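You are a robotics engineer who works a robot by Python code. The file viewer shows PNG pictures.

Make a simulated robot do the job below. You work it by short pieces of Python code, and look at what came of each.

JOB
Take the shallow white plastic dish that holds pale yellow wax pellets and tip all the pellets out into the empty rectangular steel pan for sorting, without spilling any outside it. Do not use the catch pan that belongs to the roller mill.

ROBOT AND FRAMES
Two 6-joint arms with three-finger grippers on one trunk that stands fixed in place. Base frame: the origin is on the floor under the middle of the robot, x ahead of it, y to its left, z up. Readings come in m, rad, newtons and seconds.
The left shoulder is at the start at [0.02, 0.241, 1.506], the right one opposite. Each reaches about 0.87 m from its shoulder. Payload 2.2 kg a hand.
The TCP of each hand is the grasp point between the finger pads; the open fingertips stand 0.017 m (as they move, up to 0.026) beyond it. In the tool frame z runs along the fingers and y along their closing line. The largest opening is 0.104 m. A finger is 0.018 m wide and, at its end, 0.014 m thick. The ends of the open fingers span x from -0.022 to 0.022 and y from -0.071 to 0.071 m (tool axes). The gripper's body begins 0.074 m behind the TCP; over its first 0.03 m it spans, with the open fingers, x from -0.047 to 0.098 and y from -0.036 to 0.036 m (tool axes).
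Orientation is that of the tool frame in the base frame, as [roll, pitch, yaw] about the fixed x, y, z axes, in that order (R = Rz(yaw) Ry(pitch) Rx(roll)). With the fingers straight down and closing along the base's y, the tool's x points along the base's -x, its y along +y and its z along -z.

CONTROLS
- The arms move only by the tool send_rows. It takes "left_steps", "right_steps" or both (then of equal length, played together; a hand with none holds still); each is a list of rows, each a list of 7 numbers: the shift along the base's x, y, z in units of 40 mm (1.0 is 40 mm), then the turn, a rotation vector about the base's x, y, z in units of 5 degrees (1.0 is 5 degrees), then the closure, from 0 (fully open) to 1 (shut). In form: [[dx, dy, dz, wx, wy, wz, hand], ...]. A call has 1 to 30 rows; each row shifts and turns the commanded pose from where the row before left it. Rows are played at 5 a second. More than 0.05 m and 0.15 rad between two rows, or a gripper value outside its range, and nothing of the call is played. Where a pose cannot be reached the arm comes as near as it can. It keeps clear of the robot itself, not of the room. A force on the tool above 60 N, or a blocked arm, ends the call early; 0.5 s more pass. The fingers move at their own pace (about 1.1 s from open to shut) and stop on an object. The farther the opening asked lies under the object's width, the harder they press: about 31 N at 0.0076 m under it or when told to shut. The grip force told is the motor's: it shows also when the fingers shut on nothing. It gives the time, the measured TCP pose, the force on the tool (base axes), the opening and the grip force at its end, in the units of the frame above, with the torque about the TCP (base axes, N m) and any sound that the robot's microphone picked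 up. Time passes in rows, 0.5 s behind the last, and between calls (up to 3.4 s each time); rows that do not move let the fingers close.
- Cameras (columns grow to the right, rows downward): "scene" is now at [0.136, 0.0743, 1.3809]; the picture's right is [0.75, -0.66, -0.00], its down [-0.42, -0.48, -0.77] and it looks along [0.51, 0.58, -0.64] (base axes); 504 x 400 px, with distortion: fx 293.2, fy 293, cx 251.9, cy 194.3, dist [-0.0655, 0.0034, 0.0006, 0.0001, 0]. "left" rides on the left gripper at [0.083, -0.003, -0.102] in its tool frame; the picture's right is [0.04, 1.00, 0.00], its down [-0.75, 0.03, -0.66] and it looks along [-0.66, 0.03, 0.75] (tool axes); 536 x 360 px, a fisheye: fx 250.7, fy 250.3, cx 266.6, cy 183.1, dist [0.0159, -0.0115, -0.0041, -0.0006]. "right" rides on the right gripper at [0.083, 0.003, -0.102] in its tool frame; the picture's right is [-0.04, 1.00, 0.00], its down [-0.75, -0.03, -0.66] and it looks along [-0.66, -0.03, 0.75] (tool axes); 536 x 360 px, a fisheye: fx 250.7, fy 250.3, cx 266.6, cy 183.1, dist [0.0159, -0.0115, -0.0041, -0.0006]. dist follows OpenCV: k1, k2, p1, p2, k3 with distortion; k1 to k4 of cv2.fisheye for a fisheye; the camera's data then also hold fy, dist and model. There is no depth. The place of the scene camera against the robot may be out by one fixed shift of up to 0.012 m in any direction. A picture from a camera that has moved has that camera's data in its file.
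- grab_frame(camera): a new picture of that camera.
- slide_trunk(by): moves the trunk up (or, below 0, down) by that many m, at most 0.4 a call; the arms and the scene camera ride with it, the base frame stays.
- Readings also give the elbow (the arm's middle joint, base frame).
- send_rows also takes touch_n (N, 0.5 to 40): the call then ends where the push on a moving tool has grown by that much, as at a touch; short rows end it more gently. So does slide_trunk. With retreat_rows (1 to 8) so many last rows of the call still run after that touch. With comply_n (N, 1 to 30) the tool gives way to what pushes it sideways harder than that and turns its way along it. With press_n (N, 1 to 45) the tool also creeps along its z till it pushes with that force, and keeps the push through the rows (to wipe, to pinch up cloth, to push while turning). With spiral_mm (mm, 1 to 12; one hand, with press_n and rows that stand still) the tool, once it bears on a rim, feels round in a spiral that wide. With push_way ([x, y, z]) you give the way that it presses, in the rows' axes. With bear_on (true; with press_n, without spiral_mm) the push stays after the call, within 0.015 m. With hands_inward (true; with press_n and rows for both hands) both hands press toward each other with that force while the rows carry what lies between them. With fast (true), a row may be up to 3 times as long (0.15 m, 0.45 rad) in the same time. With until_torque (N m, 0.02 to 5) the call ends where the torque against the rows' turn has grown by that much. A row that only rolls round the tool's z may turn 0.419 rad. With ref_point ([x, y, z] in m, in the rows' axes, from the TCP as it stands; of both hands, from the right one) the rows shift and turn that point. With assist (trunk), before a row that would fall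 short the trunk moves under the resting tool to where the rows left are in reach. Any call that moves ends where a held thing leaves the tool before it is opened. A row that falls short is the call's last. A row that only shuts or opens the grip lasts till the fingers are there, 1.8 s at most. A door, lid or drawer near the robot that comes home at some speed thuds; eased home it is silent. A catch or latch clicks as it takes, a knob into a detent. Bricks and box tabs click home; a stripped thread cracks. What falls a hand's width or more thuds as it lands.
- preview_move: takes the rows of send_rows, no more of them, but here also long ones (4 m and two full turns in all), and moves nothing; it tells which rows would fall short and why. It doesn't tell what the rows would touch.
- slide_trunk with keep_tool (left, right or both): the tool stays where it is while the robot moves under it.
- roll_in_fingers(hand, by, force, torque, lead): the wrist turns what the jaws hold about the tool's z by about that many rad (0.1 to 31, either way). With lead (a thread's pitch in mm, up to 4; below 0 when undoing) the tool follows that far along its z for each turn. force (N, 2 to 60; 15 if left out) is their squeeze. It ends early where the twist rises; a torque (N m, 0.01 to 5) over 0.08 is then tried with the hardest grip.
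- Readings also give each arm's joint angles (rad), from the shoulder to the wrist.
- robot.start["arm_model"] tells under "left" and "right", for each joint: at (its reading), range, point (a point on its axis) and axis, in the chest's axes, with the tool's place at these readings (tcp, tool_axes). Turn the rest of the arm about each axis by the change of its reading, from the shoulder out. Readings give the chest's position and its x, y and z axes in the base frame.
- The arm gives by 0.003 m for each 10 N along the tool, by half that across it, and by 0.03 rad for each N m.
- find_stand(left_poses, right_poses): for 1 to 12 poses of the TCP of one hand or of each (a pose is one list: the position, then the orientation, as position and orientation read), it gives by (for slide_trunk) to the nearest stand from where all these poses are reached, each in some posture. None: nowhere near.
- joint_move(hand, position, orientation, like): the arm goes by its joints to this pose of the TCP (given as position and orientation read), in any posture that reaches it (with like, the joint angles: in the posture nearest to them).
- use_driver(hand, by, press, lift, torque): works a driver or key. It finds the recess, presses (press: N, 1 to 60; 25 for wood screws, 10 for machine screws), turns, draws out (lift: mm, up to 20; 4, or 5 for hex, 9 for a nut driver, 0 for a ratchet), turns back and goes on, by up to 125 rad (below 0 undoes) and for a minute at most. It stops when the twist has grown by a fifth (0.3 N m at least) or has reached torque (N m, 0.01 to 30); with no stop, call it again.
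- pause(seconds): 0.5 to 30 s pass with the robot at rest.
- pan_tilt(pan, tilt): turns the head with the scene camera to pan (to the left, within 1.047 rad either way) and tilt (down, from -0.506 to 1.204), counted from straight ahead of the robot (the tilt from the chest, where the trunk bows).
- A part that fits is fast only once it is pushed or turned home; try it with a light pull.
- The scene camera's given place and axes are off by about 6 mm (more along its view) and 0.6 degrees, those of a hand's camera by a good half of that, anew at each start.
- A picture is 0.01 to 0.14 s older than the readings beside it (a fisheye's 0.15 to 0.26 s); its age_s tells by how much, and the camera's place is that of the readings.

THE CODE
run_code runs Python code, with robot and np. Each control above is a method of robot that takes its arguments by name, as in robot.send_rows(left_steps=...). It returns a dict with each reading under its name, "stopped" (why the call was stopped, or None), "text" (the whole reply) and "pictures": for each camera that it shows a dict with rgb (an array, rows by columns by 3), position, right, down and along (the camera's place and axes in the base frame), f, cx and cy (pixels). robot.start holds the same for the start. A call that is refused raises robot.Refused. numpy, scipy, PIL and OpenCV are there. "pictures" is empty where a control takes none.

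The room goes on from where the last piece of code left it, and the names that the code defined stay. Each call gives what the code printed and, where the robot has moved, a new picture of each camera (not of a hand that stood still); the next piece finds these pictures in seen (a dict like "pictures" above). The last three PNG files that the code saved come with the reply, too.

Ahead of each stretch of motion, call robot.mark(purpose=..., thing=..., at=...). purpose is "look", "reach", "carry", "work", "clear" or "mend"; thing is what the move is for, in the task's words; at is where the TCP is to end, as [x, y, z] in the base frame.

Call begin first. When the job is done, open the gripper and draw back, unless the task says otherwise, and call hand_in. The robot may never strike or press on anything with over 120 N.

Request:
begin()

```text
The code runs in /workdir/runs/start0.
clock: 0.0
left_position: [0.3662, 0.4921, 1.322]
left_orientation: [-3.14, 0.0, -3.141]
left_ft_force: [-1.1, 0.8, -0.1]
left_torque: [-0.01, -0.02, -0.01]
left_width: 0.104
left_gripper_force: 0.1
left_joint angles: [-0.141, 1.871, 0.0, 1.923, 1.805, -1.333, 0.346]
left_elbow: [0.0645, 0.5693, 1.6035]
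right_position: [0.5147, -0.2398, 1.1159]
right_orientation: [3.141, -0.001, 3.141]
right_ft_force: [0.3, -0.8, 0.5]
right_torque: [0.0, -0.03, -0.02]
right_width: 0.1041
right_gripper_force: 0.1
right_joint angles: [0.515, 0.0, 0.0, 1.497, 0.0, -2.011, 0.0]
right_elbow: [0.2128, -0.2405, 1.2263]
trunk travel left (down, up): [-0.698, 0.044]
chest position: [0.0012, 0.0005, 1.5066]
chest axes: [[1.0, 0.0, -0.0008], [0.0, 1.0, -0.0002], [0.0008, 0.0002, 1.0]]
head pan, tilt: [0.846, 0.693]
at 0 s; pictures: scene, right, left
```

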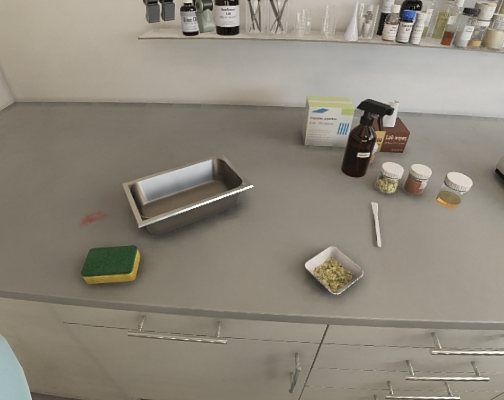

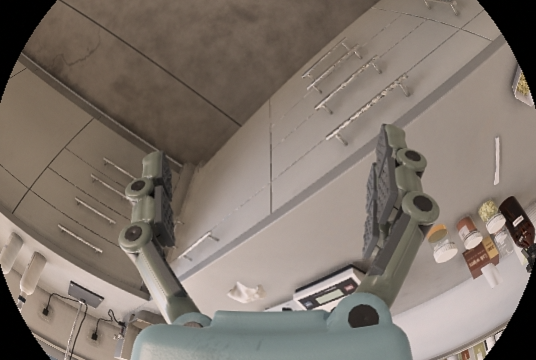

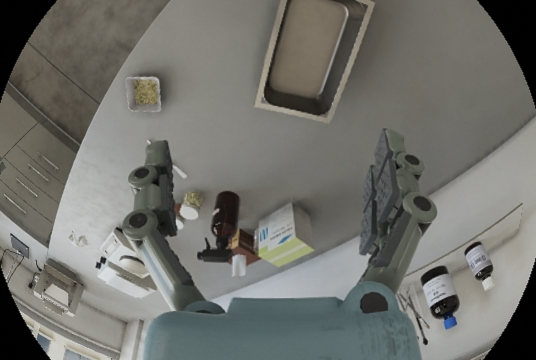

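```python
import cv2, json
from PIL import Image
S=robot.start
for k,v in S.items():
    if k not in('pictures','text'): print(k,v)
for c,p in S['pictures'].items():
    print(c,{k:v for k,v in p.items() if k!='rgb'})
def up(p,name,s=3,box=None):
    im=Image.fromarray(np.asarray(p['rgb']).astype(np.uint8))
    if box: im=im.crop(box)
    im=im.resize((im.width*s,im.height*s),Image.BICUBIC); im.save(name)
up(S['pictures']['scene'],'a.png');up(S['pictures']['left'],'b.png');up(S['pictures']['right'],'c.png')
```

```text
stopped None
clock 0.0
left_position [0.3662, 0.4921, 1.322]
left_orientation [-3.14, 0.0, -3.141]
left_ft_force [-1.1, 0.8, -0.1]
left_torque [-0.01, -0.02, -0.01]
left_width 0.104
left_gripper_force 0.1
left_joint angles [-0.141, 1.871, 0.0, 1.923, 1.805, -1.333, 0.346]
left_elbow [0.0645, 0.5693, 1.6035]
right_position [0.5147, -0.2398, 1.1159]
right_orientation [3.141, -0.001, 3.141]
right_ft_force [0.3, -0.8, 0.5]
right_torque [0.0, -0.03, -0.02]
right_width 0.1041
right_gripper_force 0.1
right_joint angles [0.515, 0.0, 0.0, 1.497, 0.0, -2.011, 0.0]
right_elbow [0.2128, -0.2405, 1.2263]
trunk travel left (down, up) [-0.698, 0.044]
chest position [0.0012, 0.0005, 1.5066]
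chest axes [[1.0, 0.0, -0.0008], [0.0, 1.0, -0.0002], [0.0008, 0.0002, 1.0]]
head pan, tilt [0.846, 0.693]
arm_model {'left': {'at': [-0.14224, 1.87152, 0.0, 1.92335, 1.80537, -1.33378, 0.34627], 'range': [[-1.15192, 2.96706], [-0.40143, 2.56563], [0.0, 0.0], [0.03491, 2.51327], [-2.86234, 2.86234], [-2.00713, 2.00713], [-3.00197, 3.00197]], 'point': [[0.0195, 0.1699, 0.0003], [0.0195, 0.2409, 0.0003], [0.0238, 0.3393, 0.0305], [0.064, 0.5687, 0.0967], [0.1683, 0.5625, 0.0799], [0.3653, 0.4915, 0.0294], [0.3654, 0.4915, -0.0256]], 'axis': [[0.0, -1.0, -0.0002], [0.99, 0.0, -0.1414], [0.0, 0.0, 0.0], [-0.1351, 0.2964, -0.9455], [-0.9146, 0.3298, 0.234], [-0.3394, -0.9407, -0.0005], [-0.001, -0.0002, 1.0]], 'slides': [False, False, False, False, False, False, False], 'tcp': [0.3655, 0.4915, -0.1827], 'tool_axes': [[-1.0, 0.0, -0.001], [0.0, 1.0, 0.0002], [0.001, 0.0002, -1.0]]}, 'right': {'at': [0.514, 0.0, 0.0, 1.49662, 0.0, -2.0101, 0.0], 'range': [[-1.15192, 2.96706], [-0.40143, 2.56563], [0.0, 0.0], [0.03491, 2.51327], [-2.86234, 2.86234], [-2.00713, 2.00713], [-3.00197, 3.00197]], 'point': [[0.0195, -0.1705, 0.0002], [0.0195, -0.2415, 0.0002], [0.0702, -0.2414, -0.0894], [0.2148, -0.2414, -0.2836], [0.3195, -0.2414, -0.2679], [0.5144, -0.2414, -0.1761], [0.5144, -0.2414, -0.2311]], 'axis': [[0.0, -1.0, -0.0002], [-0.8706, 0.0001, -0.492], [0.0, 0.0, 0.0], [0.0, -1.0, -0.0002], [0.9046, -0.0001, 0.4262], [0.0, -1.0, -0.0001], [0.001, 0.0001, -1.0]], 'slides': [False, False, False, False, False, False, False], 'tcp': [0.5146, -0.2414, -0.3883], 'tool_axes': [[-1.0, 0.0, -0.001], [0.0, 1.0, 0.0001], [0.001, 0.0001, -1.0]]}}
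scene {'position': array([0.136 , 0.0743, 1.3809]), 'right': array([ 7.494e-01, -6.621e-01, -1.000e-04]), 'down': array([-0.4236, -0.4793, -0.7687]), 'along': array([ 0.5089,  0.5761, -0.6397]), 'f': 293.2, 'cx': 251.9, 'cy': 194.3, 'fy': 293.0, 'dist': array([-0.0655,  0.0034,  0.0006,  0.0001,  0.    ]), 'model': 'radial', 'age_s': 0.025}
right {'position': array([ 0.4324, -0.2371,  1.2186]), 'right': array([ 0.0413,  0.9992, -0.0019]), 'down': array([ 0.753 , -0.0298,  0.6573]), 'along': array([ 0.6567, -0.0287, -0.7536]), 'f': 250.7, 'cx': 266.6, 'cy': 183.1, 'fy': 250.3, 'dist': array([ 0.0159, -0.0115, -0.0041, -0.0006]), 'model': 'fisheye', 'age_s': 0.194}
left {'position': array([0.2832, 0.4893, 1.4239]), 'right': array([-0.0398,  0.9992,  0.    ]), 'down': array([0.7531, 0.0299, 0.6572]), 'along': array([ 0.6566,  0.0262, -0.7537]), 'f': 250.7, 'cx': 266.6, 'cy': 183.1, 'fy': 250.3, 'dist': array([ 0.0159, -0.0115, -0.0041, -0.0006]), 'model': 'fisheye', 'age_s': 0.244}
at 0 s; pictures: a.png, b.png, c.png
```

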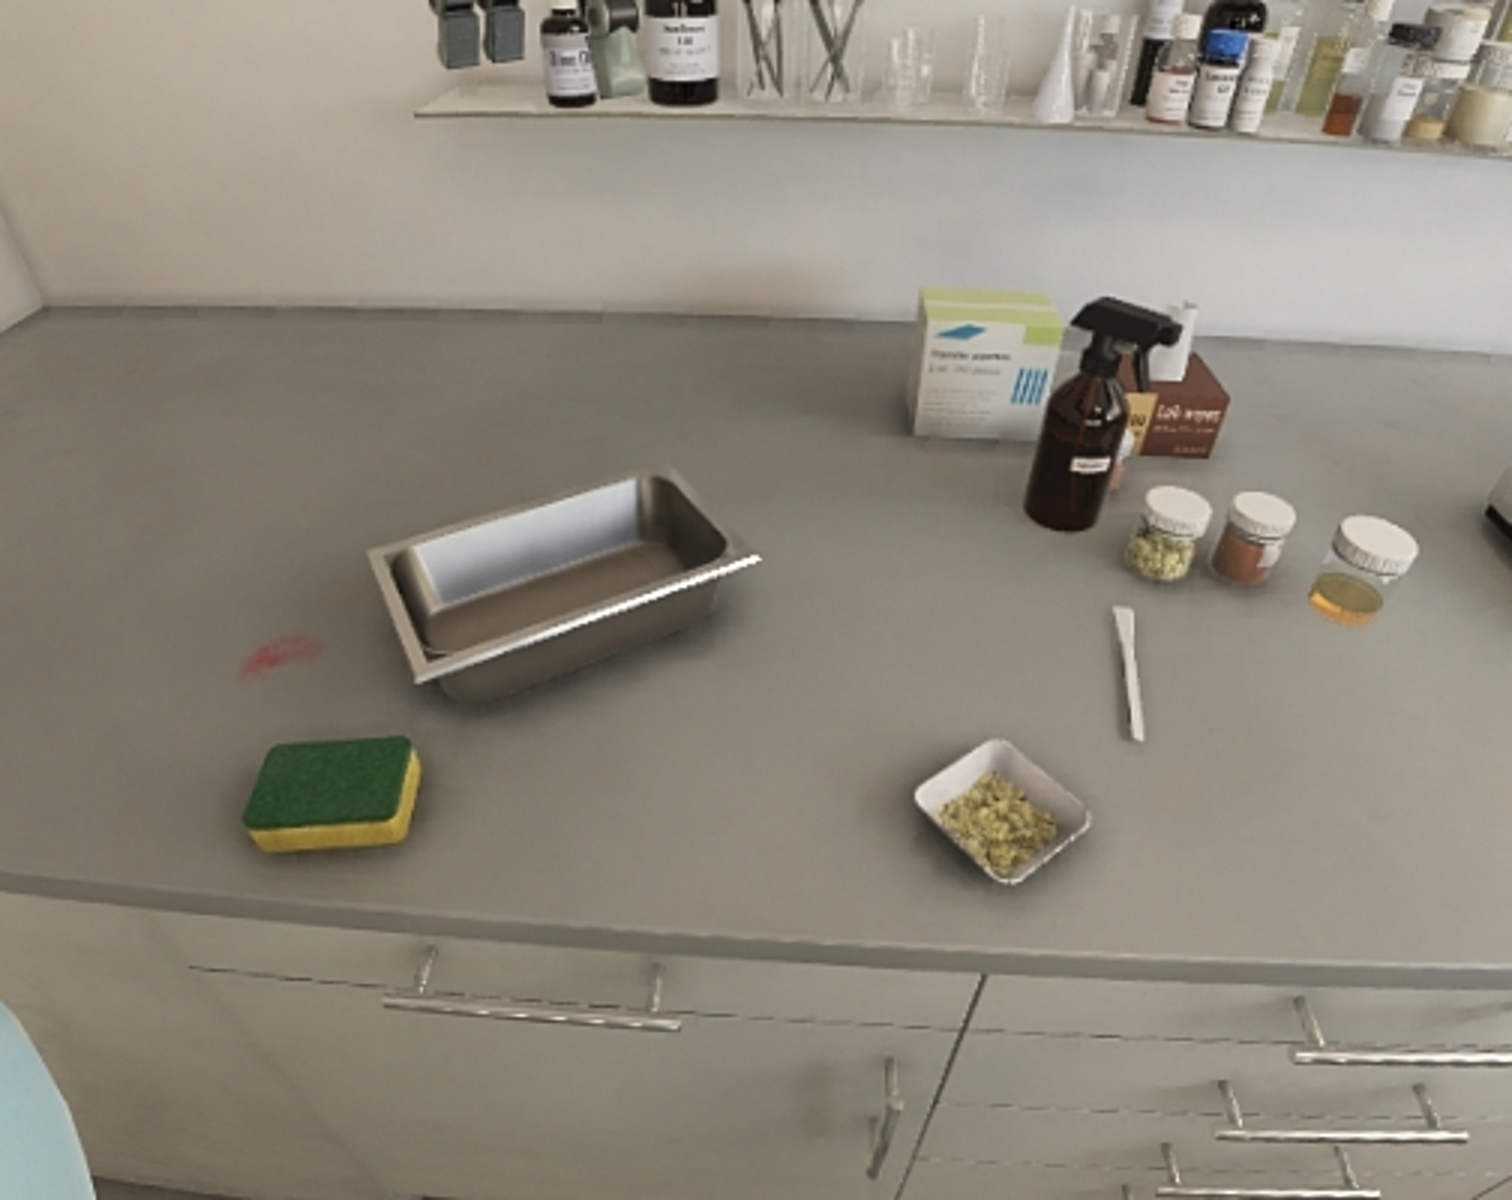

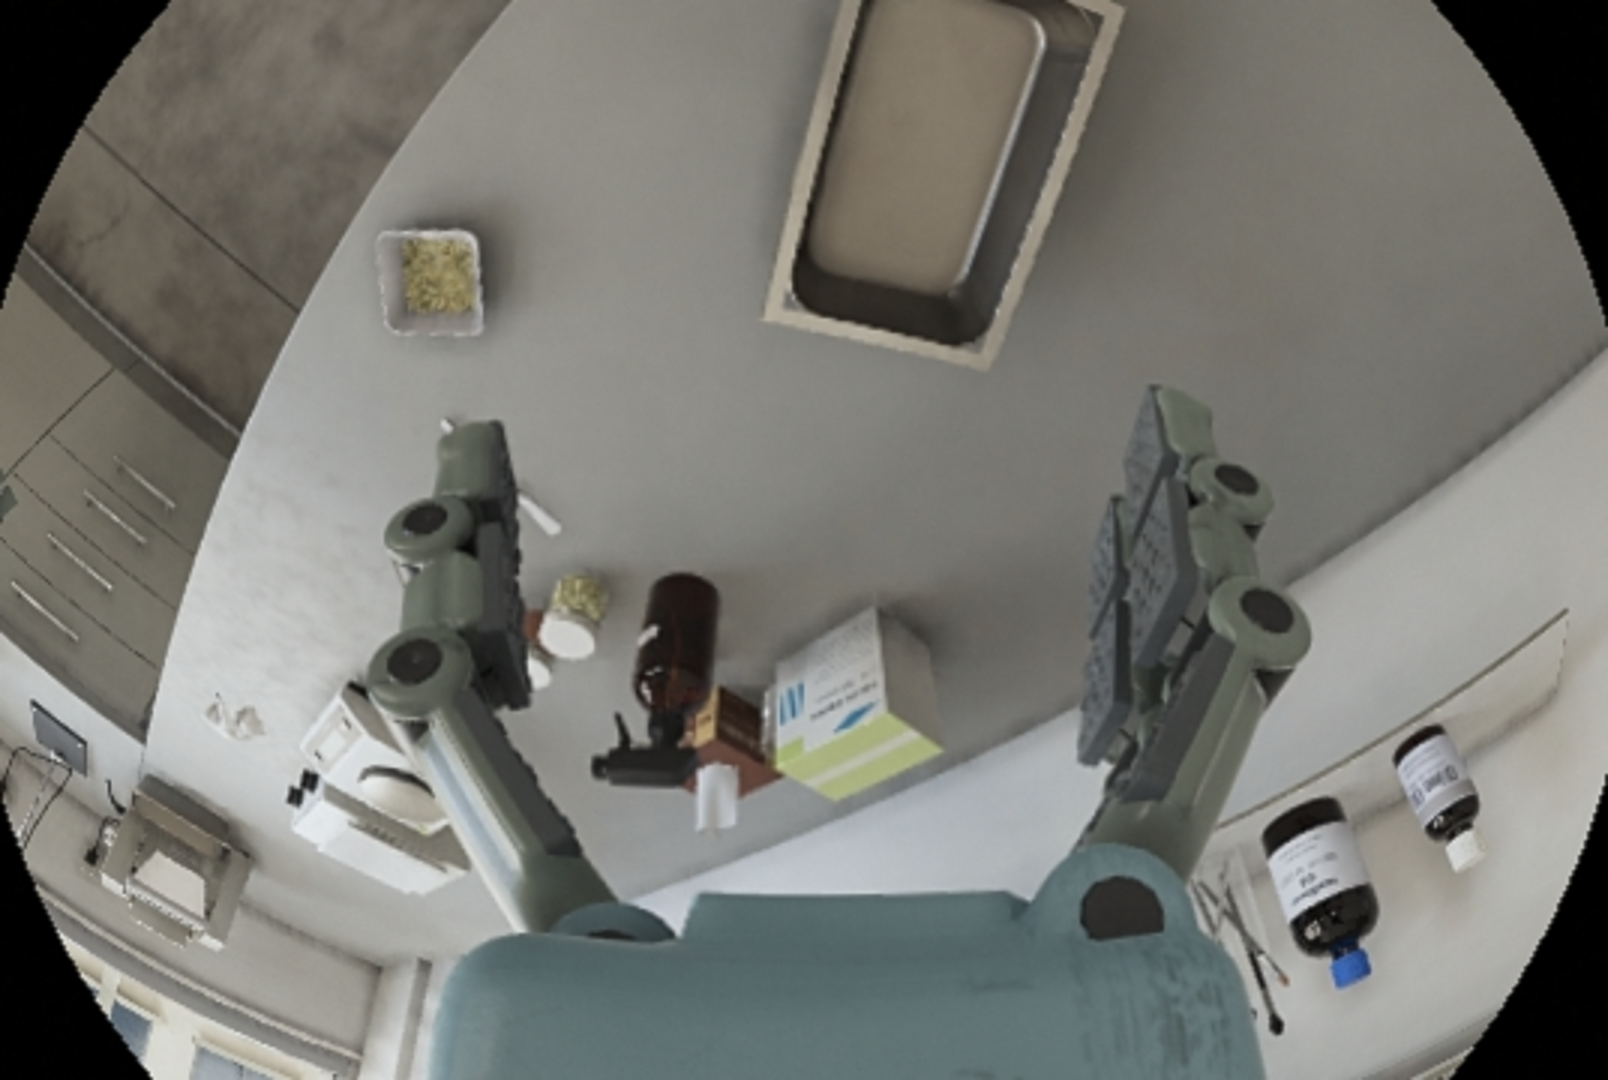

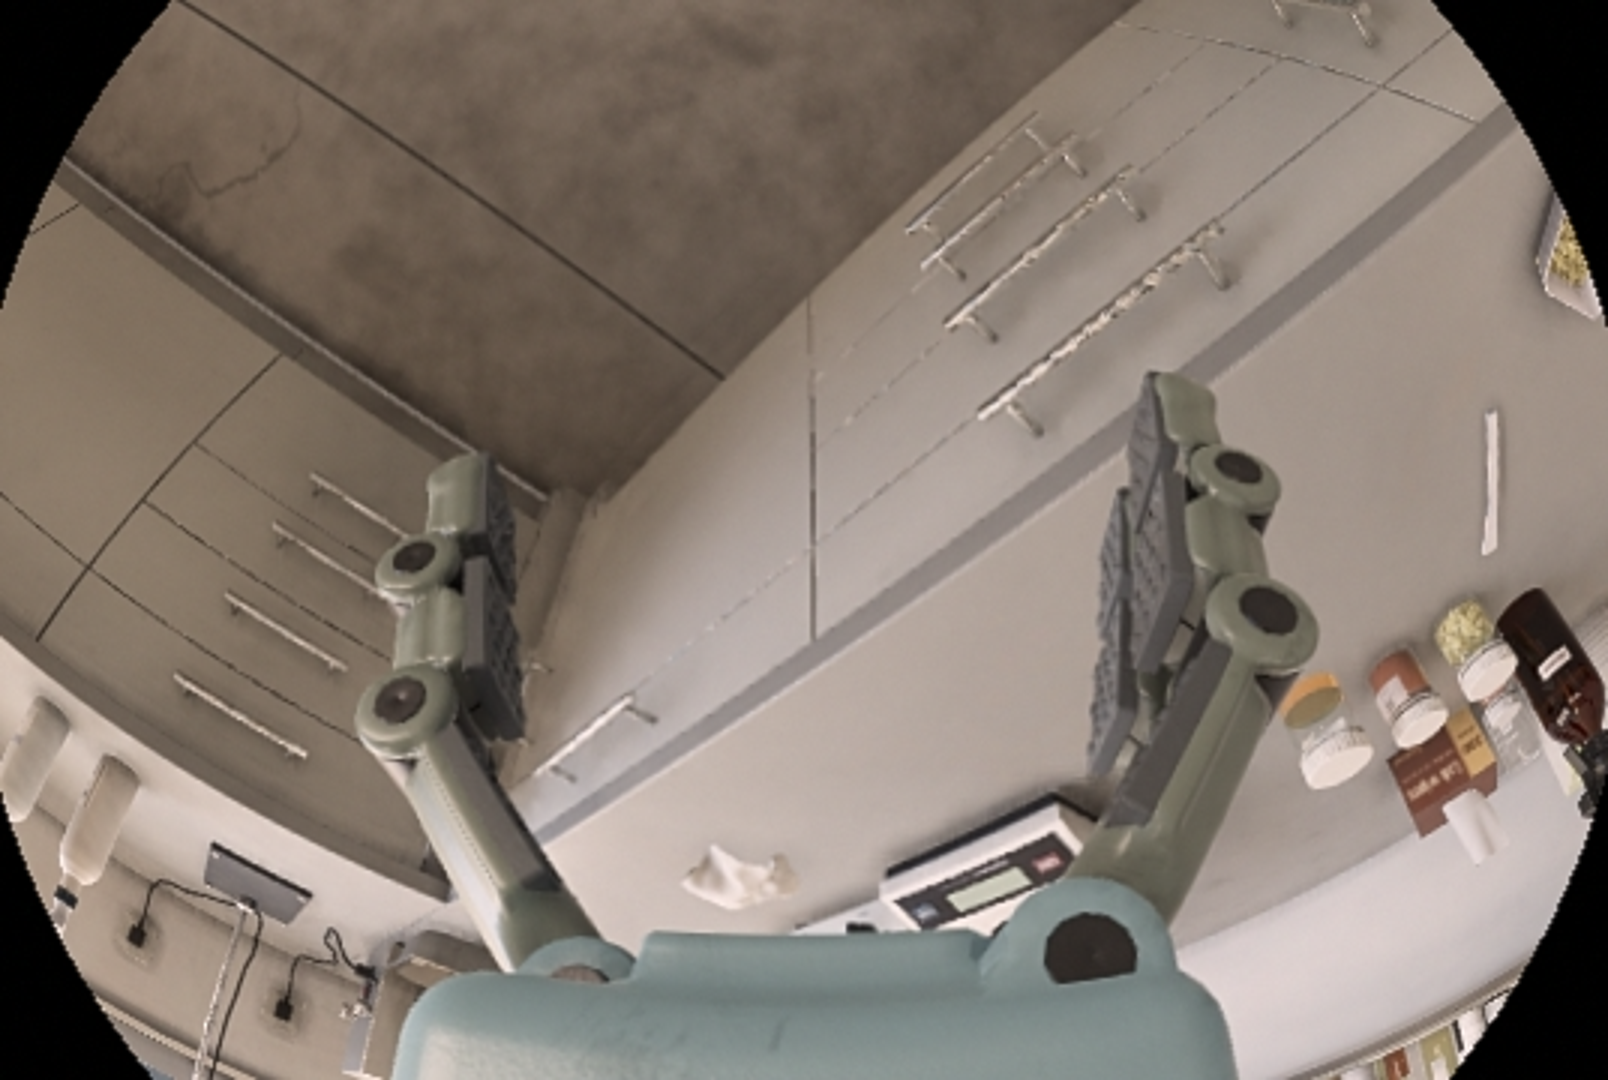

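```python
from scipy.spatial.transform import Rotation as Rot
def Kof(p): return np.array([[p['f'],0,p['cx']],[0,p.get('fy',p['f']),p['cy']],[0,0,1.]])
def Rof(p):
    M=np.array([p['right'],p['down'],p['along']],float).T
    u,s,vt=np.linalg.svd(M); return u@vt
def ray(p,uv):
    pt=np.array(uv,float).reshape(-1,1,2)
    if p['model']=='fisheye': n=cv2.fisheye.undistortPoints(pt,Kof(p),np.array(p['dist'],float))
    else: n=cv2.undistortPoints(pt,Kof(p),np.array(p['dist'],float))
    n=n.reshape(-1,2); d=np.c_[n,np.ones(len(n))]@Rof(p).T
    d/=np.linalg.norm(d,axis=1)[:,None]
    return d if len(d)>1 else d[0]
def proj(p,X):
    X=np.array(X,float).reshape(-1,3); c=(X-p['position'])@Rof(p)
    if p['model']=='fisheye':
        r=np.hypot(c[:,0],c[:,1]); th=np.arctan2(r,c[:,2]); k=p['dist']
        td=th*(1+k[0]*th**2+k[1]*th**4+k[2]*th**6+k[3]*th**8)
        n=c[:,:2]*(td/np.maximum(r,1e-9))[:,None]
        return n*[p['f'],p['fy']]+[p['cx'],p['cy']]
    return cv2.projectPoints(c.reshape(-1,1,3),np.zeros(3),np.zeros(3),Kof(p),np.array(p['dist'],float))[0].reshape(-1,2)
def onz(p,uv,z):
    d=np.atleast_2d(ray(p,uv)); t=(z-p['position'][2])/d[:,2]
    return np.squeeze(p['position']+d*t[:,None])
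def tri(*obs):
    A=np.zeros((3,3));b=np.zeros(3);L=[]
    for p,uv in obs:
        d=ray(p,uv);M=np.eye(3)-np.outer(d,d);A+=M;b+=M@p['position'];L.append((M,p['position']))
    X=np.linalg.solve(A,b)
    return X,[round(float(np.linalg.norm(M@(X-o))),4) for M,o in L]
np.set_printoptions(precision=4,suppress=True)
P0=S['pictures']
def zoom(p,box,s,name,pts=None):
    im=Image.fromarray(np.asarray(p['rgb']).astype(np.uint8)).crop(box)
    im=np.array(im.resize((im.width*s,im.height*s),Image.BICUBIC))
    if pts is not None:
        for u,v in pts: cv2.circle(im,(int(round((u-box[0]+.5)*s)),int(round((v-box[1]+.5)*s))),1,(255,0,0),-1)
    Image.fromarray(im).save(name)
zoom(P0['scene'],(295,235,375,305),12,'a.png')
zoom(P0['left'],(110,62,180,122),14,'b.png')
zoom(P0['scene'],(110,145,270,245),8,'c.png')
f=lambda u,v:((u+.5)/3-.5,(v+.5)/3-.5)
print(tri((P0['scene'],f(762,558)),(P0['left'],f(763,320))))
print(tri((P0['scene'],f(668,462)),(P0['left'],f(988,371))))
print(tri((P0['scene'],f(366,551)),(P0['left'],f(1126,8))))
print('spatula',tri((P0['scene'],f(1138,740)),(P0['left'],f(446,423)),(P0['right'],f(1492,410))))
print('spatula',tri((P0['scene'],f(1123,607)),(P0['left'],f(555,529)),(P0['right'],f(1489,553))))
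```

```text
(array([0.4881, 0.4712, 0.9631]), [0.0034, 0.0034])
(array([0.5159, 0.6271, 0.9656]), [0.003, 0.003])
(array([0.2587, 0.6739, 0.9722]), [0.0034, 0.0034])
spatula (array([0.6011, 0.1971, 0.907 ]), [0.0018, 0.001, 0.0014])
spatula (array([0.7207, 0.279 , 0.9077]), [0.0011, 0.0037, 0.0047])
at 0 s; pictures: a.png, b.png, c.png
```

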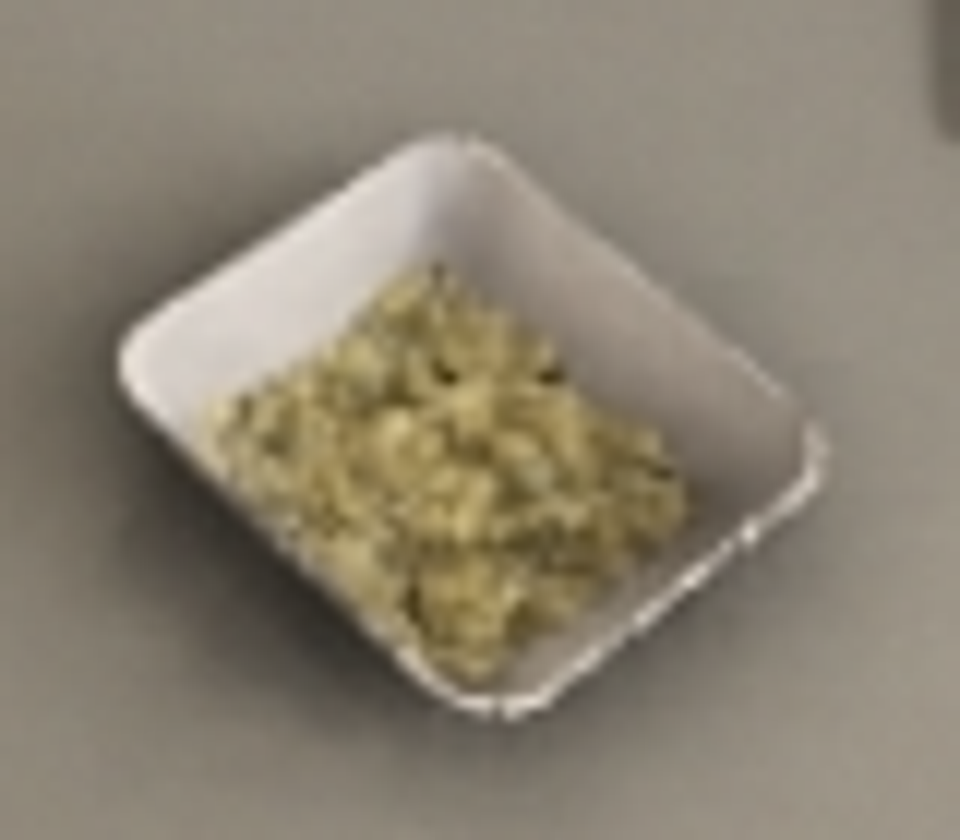

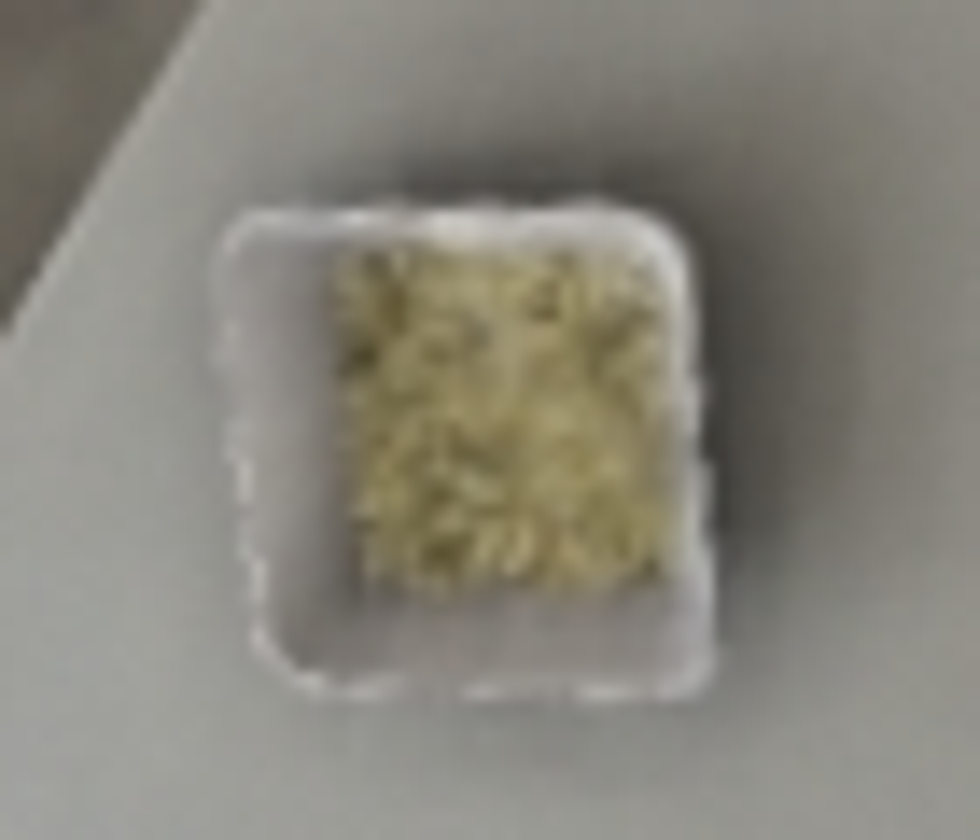

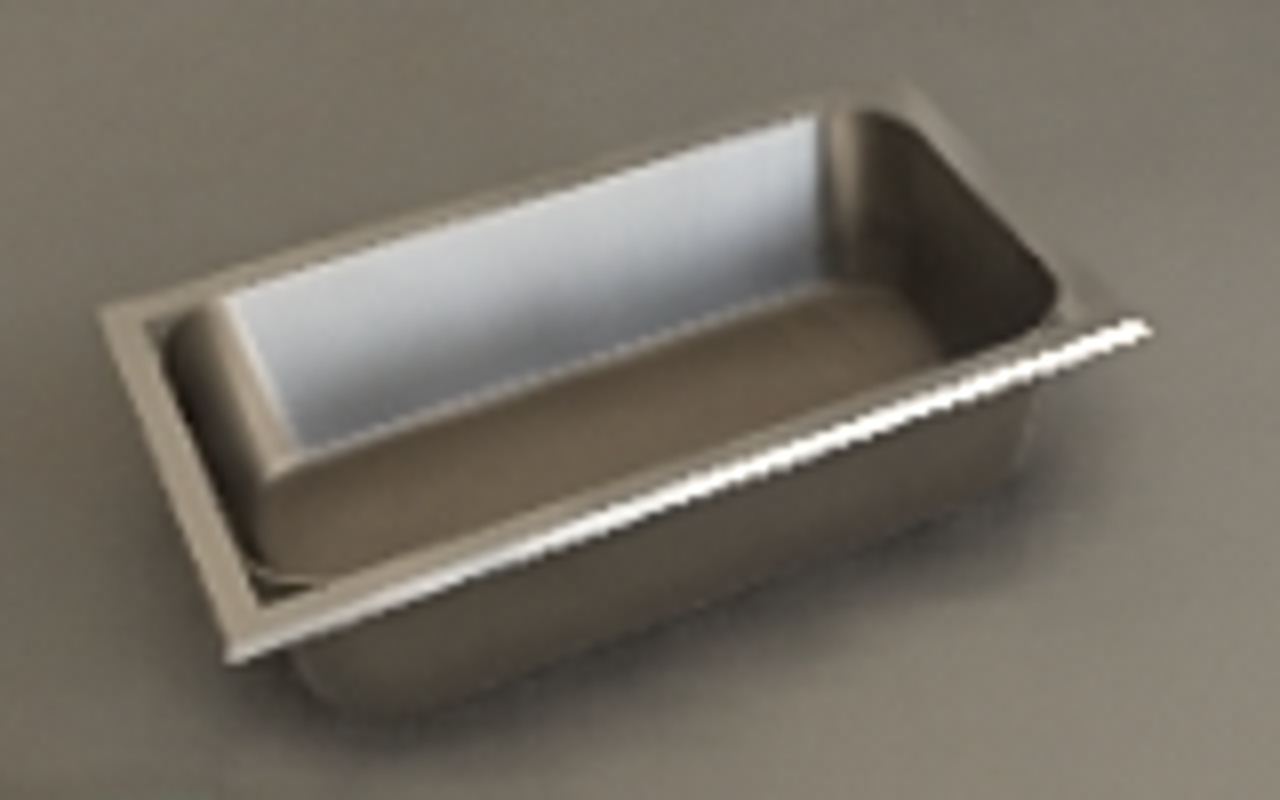

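```python
from scipy.optimize import least_squares
def unz(box,s,pts): return [((u+.5)/s-.5+box[0],(v+.5)/s-.5+box[1]) for u,v in pts]
sc_rim=unz((295,235),12,[(118,365),(150,320),(240,260),(330,198),(400,148),(450,135),(500,152),(570,215),(680,305),(790,398),(825,450),(812,490),(750,540),(660,615),(560,692),(500,716),(440,695),(380,642),(290,555),(200,465),(140,405)])
lf_rim=unz((110,62),14,[(215,270),(235,222),(300,208),(450,207),(600,205),(665,222),(692,280),(702,400),(711,550),(716,660),(690,698),(600,700),(470,700),(330,697),(275,672),(250,600),(232,470),(220,360)])
def sd_rr(xy,c,a,h,r):
    h=np.array(h)*np.ones(2)
    d=xy-c; q=np.c_[d[:,0]*np.cos(a)+d[:,1]*np.sin(a),-d[:,0]*np.sin(a)+d[:,1]*np.cos(a)]
    q=np.abs(q)-(h-r)
    return np.linalg.norm(np.maximum(q,0),axis=1)+np.minimum(q.max(1),0)-r
for z in (0.92,0.925,0.93,0.935):
  for nm,pts in(('scene',sc_rim),('left',lf_rim)):
    X=onz(P0[nm],pts,z)[:,:2]
    r=least_squares(lambda x:sd_rr(X,x[:2],x[2],x[3:5],x[5]),[*X.mean(0),0,.04,.04,.01])
    print(z,nm,r.x,np.degrees(r.x[2]).round(1),np.abs(r.fun).max().round(4))
print(onz(P0['scene'],unz((110,145),8,[(98,310),(903,75),(1155,328),(228,664)]),0.966))
print(onz(P0['left'],[f(763,320),f(988,371),f(1126,8)],0.966))
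print('bench edge',onz(P0['scene'],[f(0,872),f(700,932),f(1500,970)],0.904))
print('wall',onz(P0['scene'],[f(50,305),f(700,318),f(1500,352)],0.904))
print('shelf corner',tri((P0['scene'],f(415,114)),(P0['left'],f(1568,610))))
print('sponge',onz(P0['scene'],[f(245,825),f(270,745),f(410,737),f(395,820)],0.93))
print('spray',tri((P0['scene'],f(1178,333)),(P0['left'],f(593,768))))
```

```text
0.92 scene [ 0.4735  0.2217 -0.0985  0.0426  0.0429  0.0116] -5.6 0.0006
0.92 left [ 0.4686  0.2177 -0.0925  0.0437  0.0435  0.0123] -5.3 0.0009
0.925 scene [ 0.4699  0.2201 -0.0985  0.0422  0.0424  0.0115] -5.6 0.0006
0.925 left [ 0.4668  0.2204 -0.0925  0.0433  0.0431  0.0122] -5.3 0.0009
0.93 scene [ 0.4662  0.2185 -0.0985  0.0417  0.0419  0.0113] -5.6 0.0006
0.93 left [ 0.4649  0.2231 -0.0925  0.0428  0.0427  0.0121] -5.3 0.0009
0.935 scene [ 0.4625  0.2169 -0.0985  0.0412  0.0415  0.0112] -5.6 0.0006
0.935 left [ 0.4631  0.2258 -0.0925  0.0424  0.0423  0.012 ] -5.3 0.0009
[[0.2638 0.6808 0.966 ]
 [0.5185 0.6256 0.966 ]
 [0.4904 0.4684 0.966 ]
 [0.2307 0.5196 0.966 ]]
[[0.4833 0.4726 0.966 ]
 [0.5126 0.6278 0.966 ]
 [0.2551 0.6778 0.966 ]]
bench edge [[-0.0343  0.608   0.904 ]
 [ 0.2823  0.2896  0.904 ]
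 [ 0.6066 -0.0429  0.904 ]]
wall [[0.1551 1.6967 0.904 ]
 [0.829  0.974  0.904 ]
 [1.5929 0.2069 0.904 ]]
shelf corner (array([0.5353, 1.0872, 1.1835]), [0.0054, 0.0054])
sponge [[0.105  0.5152 0.93  ]
 [0.139  0.5699 0.93  ]
 [0.2147 0.514  0.93  ]
 [0.1786 0.4576 0.93  ]]
spray (array([0.8105, 0.3391, 1.1   ]), [0.0005, 0.0005])
at 0 s; pictures: none, as the robot has not moved
```

```python
AM=S['arm_model']['left']; chest=np.array(S['chest position'])
act=[0,1,3,4,5,6]; lo=np.array(AM['range'])[act,0]; hi=np.array(AM['range'])[act,1]
def fk(q6,dz=0):
    q=np.zeros(7);q[act]=q6
    R=np.eye(3);t=np.zeros(3);pts=[]
    for i in range(7):
        p=np.array(AM['point'][i]);pts.append(R@p+t+chest+[0,0,dz])
        a=np.array(AM['axis'][i])
        if np.linalg.norm(a)<.5: continue
        Ri=Rot.from_rotvec(a/np.linalg.norm(a)*(q[i]-AM['at'][i])).as_matrix()
        t=t+R@(p-Ri@p);R=R@Ri
    T=np.array(AM['tool_axes']).T
    return R@np.array(AM['tcp'])+t+chest+[0,0,dz],R@T,np.array(pts)
def ik(p,R,q0,dz=0):
    def e(q):
        a,b,_=fk(q,dz);return np.r_[a-p,0.2*Rot.from_matrix(b@R.T).as_rotvec()]
    r=least_squares(e,np.clip(q0,lo+1e-4,hi-1e-4),bounds=(lo,hi));return r.x,np.linalg.norm(r.fun)
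q0=np.array(S['left_joint angles'])[act]
print(fk(q0))
from scipy.spatial.transform import Slerp
Rz=lambda d:Rot.from_euler('z',d,degrees=True).as_matrix()
Ry=lambda d:Rot.from_euler('y',d,degrees=True).as_matrix()
Rdown=np.diag([-1.,1,-1])
def follow(poses,q,dz=0,n=8):
    out=[]
    for (p0,R0),(p1,R1) in zip(poses[:-1],poses[1:]):
        w=Rot.from_matrix(R1@R0.T).as_rotvec();me=0;trav=0
        for s in np.linspace(0,1,n+1)[1:]:
            qn,e=ik(p0+(p1-p0)*s,Rot.from_rotvec(w*s).as_matrix()@R0,q,dz);me=max(me,e);trav+=np.abs(qn-q).max();q=qn
        out.append((q,me,trav))
    return out
D=np.array([0.467,0.2205,0.927]);PAN=np.array([0.373,0.574,0.966])
pS=np.array(S['left_position'])
# pour toward tool -x (camera ends on top): positive turn about tool y
for yaw in (0,90,-90,179,-170):
  for lean in (0,20):
    Rg=Rz(yaw-5.5)@Rdown@Ry(-lean)
    poses=[(pS,Rdown),(D+[0,0,.1],Rg),(D,Rg),(D+[0,0,.09],Rg)]
    for t in (0,40,80,115): poses.append((PAN+[0,0,.055],Rz(yaw-11.5)@Rdown@Ry(-lean+t)))
    print('yaw',yaw,'lean',lean,'z end',poses[-1][1][:,2],'x end',poses[-1][1][:,0])
    for q,e,tr in follow(poses,q0): print('   ',q.round(2),round(e,3),round(tr,2),fk(q)[2][3].round(2))
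```

```text
(array([0.3671, 0.4921, 1.3242]), array([[-1.    , -0.    ,  0.0032],
       [-0.    ,  1.    , -0.0002],
       [-0.0032, -0.0002, -1.    ]]), array([[0.0207, 0.1704, 1.5069],
       [0.0207, 0.2414, 1.5069],
       [0.025 , 0.3398, 1.5371],
       [0.0651, 0.5693, 1.6032],
       [0.1694, 0.5631, 1.5865],
       [0.3665, 0.4921, 1.5363],
       [0.3667, 0.4921, 1.4813]]))
yaw 0 lean 0 z end [-0.8881  0.1807  0.4226] x end [ 0.4141 -0.0843  0.9063]
    [-1.15  2.57  1.94  1.76  0.19  0.74] 0.153 3.26 [0.3  0.43 1.6 ]
    [-1.15  2.57  1.96  2.05  0.13  0.45] 0.214 0.29 [0.3  0.43 1.6 ]
    [-1.15  2.57  1.94  1.79  0.18  0.72] 0.206 0.26 [0.3  0.43 1.6 ]
    [-1.15  2.1   1.56  2.09 -0.34 -0.19] 0.128 3.77 [0.19 0.54 1.55]
    [-1.15  2.3   1.52  2.13 -0.79 -0.11] 0.114 0.44 [0.24 0.5  1.57]
    [-1.15  2.4   1.52  2.13 -1.12 -0.12] 0.205 0.33 [0.26 0.47 1.58]
    [-1.15  2.47  1.55  2.07 -1.38 -0.19] 0.29 0.26 [0.28 0.45 1.59]
yaw 0 lean 20 z end [-0.9762  0.1986  0.0872] x end [ 0.0854 -0.0174  0.9962]
    [-1.15  2.57  2.05 -0.61 -0.42  3.  ] 0.137 3.37 [0.3  0.43 1.6 ]
    [-1.15  2.57  2.02 -0.58 -0.31  3.  ] 0.206 0.11 [0.3  0.43 1.6 ]
    [-1.15  2.57  2.05 -0.61 -0.41  3.  ] 0.197 0.1 [0.3  0.43 1.6 ]
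    [-1.15  1.95  1.59  2.48 -0.06 -0.71] 0.112 3.81 [0.15 0.56 1.53]
    [-1.15  2.22  1.53  2.11 -0.59 -0.13] 0.075 0.83 [0.22 0.52 1.56]
    [-1.15  2.36  1.51  2.14 -0.96 -0.11] 0.158 0.38 [0.25 0.48 1.58]
    [-1.15  2.43  1.53  2.11 -1.24 -0.14] 0.241 0.27 [0.27 0.46 1.59]
yaw 90 lean 0 z end [-0.1807 -0.8881  0.4226] x end [0.0843 0.4141 0.9063]
    [-1.15  2.57  1.94  1.76  0.19  2.31] 0.153 3.39 [0.3  0.43 1.6 ]
    [-1.15  2.57  1.96  2.05  0.13  2.03] 0.214 0.29 [0.3  0.43 1.6 ]
    [-1.15  2.57  1.94  1.79  0.18  2.29] 0.206 0.26 [0.3  0.43 1.6 ]
    [-1.15  2.1   1.56  2.08 -0.34  1.38] 0.128 2.51 [0.19 0.54 1.55]
    [-1.15  2.02  1.38  2.86 -0.73  0.61] 0.102 0.88 [0.17 0.55 1.54]
    [-0.87  1.59  1.35  2.86 -1.1   0.63] 0.195 0.48 [0.05 0.58 1.49]
    [ 0.31  0.76  0.35  2.11 -2.01  1.02] 0.178 2.2 [0.13 0.48 1.28]
yaw 90 lean 20 z end [-0.1986 -0.9762  0.0872] x end [0.0174 0.0854 0.9962]
    [-1.15  2.57  2.01  2.82  0.25  1.19] 0.186 4.82 [0.3  0.43 1.6 ]
    [-1.15  2.57  1.99  2.86  0.18  1.16] 0.237 0.09 [0.3  0.43 1.6 ]
    [-1.15  2.57  2.    2.83  0.24  1.17] 0.23 0.08 [0.3  0.43 1.6 ]
    [-1.15  2.15  1.71  1.08 -0.44  2.4 ] 0.16 2.75 [0.21 0.53 1.56]
    [-1.15  2.05  1.44  2.75 -0.54  0.72] 0.065 1.68 [0.18 0.55 1.54]
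    [-1.07  1.89  1.37  2.86 -0.9   0.58] 0.15 0.39 [0.13 0.57 1.53]
    [ 0.54  0.78  0.2   1.57 -2.01  0.68] 0.19 1.97 [0.17 0.48 1.31]
yaw -90 lean 0 z end [0.1807 0.8881 0.4226] x end [-0.0843 -0.4141  0.9063]
    [-1.15  2.57  1.94  1.76  0.19 -0.83] 0.153 3.81 [0.3  0.43 1.6 ]
    [-1.15  2.57  1.96  2.05  0.13 -1.11] 0.214 0.29 [0.3  0.43 1.6 ]
    [-1.15  2.57  1.94  1.79  0.18 -0.86] 0.206 0.26 [0.3  0.43 1.6 ]
    [-1.15  2.1   1.56  2.09 -0.34 -1.76] 0.128 3.74 [0.19 0.54 1.55]
    [-1.15  2.18  1.83  0.71 -0.71 -0.37] 0.072 1.4 [0.21 0.52 1.56]
    [-1.15  2.17  1.97  0.45 -1.16 -0.24] 0.153 0.45 [0.21 0.53 1.56]
    [-1.15  1.91  2.03 -0.02 -1.5  -0.45] 0.235 0.51 [0.14 0.56 1.53]
yaw -90 lean 20 z end [0.1986 0.9762 0.0872] x end [-0.0174 -0.0854  0.9962]
    [-1.15  2.57  1.88  1.15  0.32 -0.15] 0.132 4.2 [0.3  0.43 1.6 ]
    [-1.15  2.57  1.92  1.3   0.22 -0.32] 0.205 0.17 [0.3  0.43 1.6 ]
    [-1.15  2.57  1.89  1.17  0.3  -0.17] 0.196 0.15 [0.3  0.43 1.6 ]
    [-1.15  2.05  1.44 -0.39  0.54  0.72] 0.112 1.66 [0.18 0.55 1.54]
    [-1.15  2.15  1.71 -2.06  0.44  2.4 ] 0.058 1.68 [0.21 0.53 1.56]
    [-1.15  2.19  1.91 -2.58  0.95  2.88] 0.11 0.62 [0.21 0.52 1.56]
    [-1.15  2.12  2.   -2.8   1.31  2.88] 0.188 0.36 [0.2  0.53 1.55]
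yaw 179 lean 0 z end [ 0.8848 -0.1962  0.4226] x end [-0.4126  0.0915  0.9063]
    [-1.15  2.57  2.01  2.57  0.24  3.  ] 0.157 3.79 [0.3  0.43 1.6 ]
    [-1.15  2.57  1.99  2.6   0.16  3.  ] 0.215 0.08 [0.3  0.43 1.6 ]
    [-1.15  2.57  2.01  2.57  0.23  3.  ] 0.207 0.07 [0.3  0.43 1.6 ]
    [-1.15  2.1   1.56  2.08 -0.34  2.94] 0.129 0.89 [0.19 0.54 1.55]
    [-1.15  1.78  1.64  1.73  0.25  3.  ] 0.038 1.56 [0.1  0.58 1.51]
    [-0.6   0.87  1.51  0.92  0.34  3.  ] 0.079 1.09 [-0.08  0.5   1.31]
    [-0.4   0.58  1.24  0.65  0.87  3.  ] 0.121 0.52 [-0.06  0.43  1.23]
yaw 179 lean 20 z end [ 0.9726 -0.2156  0.0872] x end [-0.0851  0.0189  0.9962]
    [-1.12  2.57  1.93  2.86 -0.09  2.82] 0.188 2.81 [0.29 0.43 1.61]
    [-1.15  2.57  1.93  2.86 -0.05  2.81] 0.237 0.05 [0.3  0.43 1.6 ]
    [-1.14  2.57  1.93  2.86 -0.08  2.82] 0.23 0.03 [0.29 0.43 1.6 ]
    [-1.15  2.22  1.54  2.1  -0.58  3.  ] 0.159 1.0 [0.22 0.52 1.56]
    [-1.15  1.95  1.59  2.55 -0.07  2.34] 0.066 0.88 [0.15 0.56 1.53]
    [-1.15  1.64  1.65  1.59  0.49  3.  ] 0.061 1.16 [0.06 0.58 1.49]
    [-0.53  0.74  1.42  0.8   0.55  3.  ] 0.09 1.06 [-0.08  0.47  1.27]
yaw -170 lean 0 z end [ 0.906  -0.0237  0.4226] x end [-0.4225  0.0111  0.9063]
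    [-1.15  2.57  1.94  1.76  0.19 -2.22] 0.153 4.76 [0.3  0.43 1.6 ]
    [-1.15  2.57  1.96  2.05  0.13 -2.51] 0.214 0.29 [0.3  0.43 1.6 ]
    [-1.15  2.57  1.94  1.79  0.18 -2.25] 0.206 0.26 [0.3  0.43 1.6 ]
    [-1.15  2.11  1.58  1.94 -0.33 -3.  ] 0.128 3.65 [0.19 0.54 1.55]
    [-1.15  1.79  1.67 -1.07 -0.27 -0.32] 0.038 3.08 [0.1  0.58 1.51]
    [-0.42  0.77  1.2  -2.86 -0.59  0.51] 0.075 1.91 [-0.05  0.48  1.27]
    [-0.04  0.52  0.55 -2.86 -1.37  0.44] 0.027 0.78 [0.04 0.41 1.21]
yaw -170 lean 20 z end [ 0.9959 -0.0261  0.0872] x end [-0.0871  0.0023  0.9962]
    [-1.15  2.57  1.84  0.49  0.28 -0.85] 0.176 5.58 [0.3  0.43 1.6 ]
    [-1.15  2.57  1.9   0.5   0.15 -0.89] 0.232 0.13 [0.3  0.43 1.6 ]
    [-1.15  2.57  1.85  0.5   0.26 -0.86] 0.224 0.11 [0.3  0.43 1.6 ]
    [-1.15  2.2   1.51 -0.94  0.6  -0.05] 0.152 1.55 [0.22 0.52 1.56]
    [-1.15  1.96  1.62 -1.97  0.06  0.76] 0.067 1.18 [0.15 0.56 1.53]
    [-0.54  0.96  1.45  0.02  0.15 -2.22] 0.035 4.86 [-0.06  0.52  1.32]
    [-0.24  0.64  0.88  0.2   0.98 -2.64] 0.0 0.97 [-0.01  0.45  1.23]
at 0 s; pictures: none, as the robot has not moved
```

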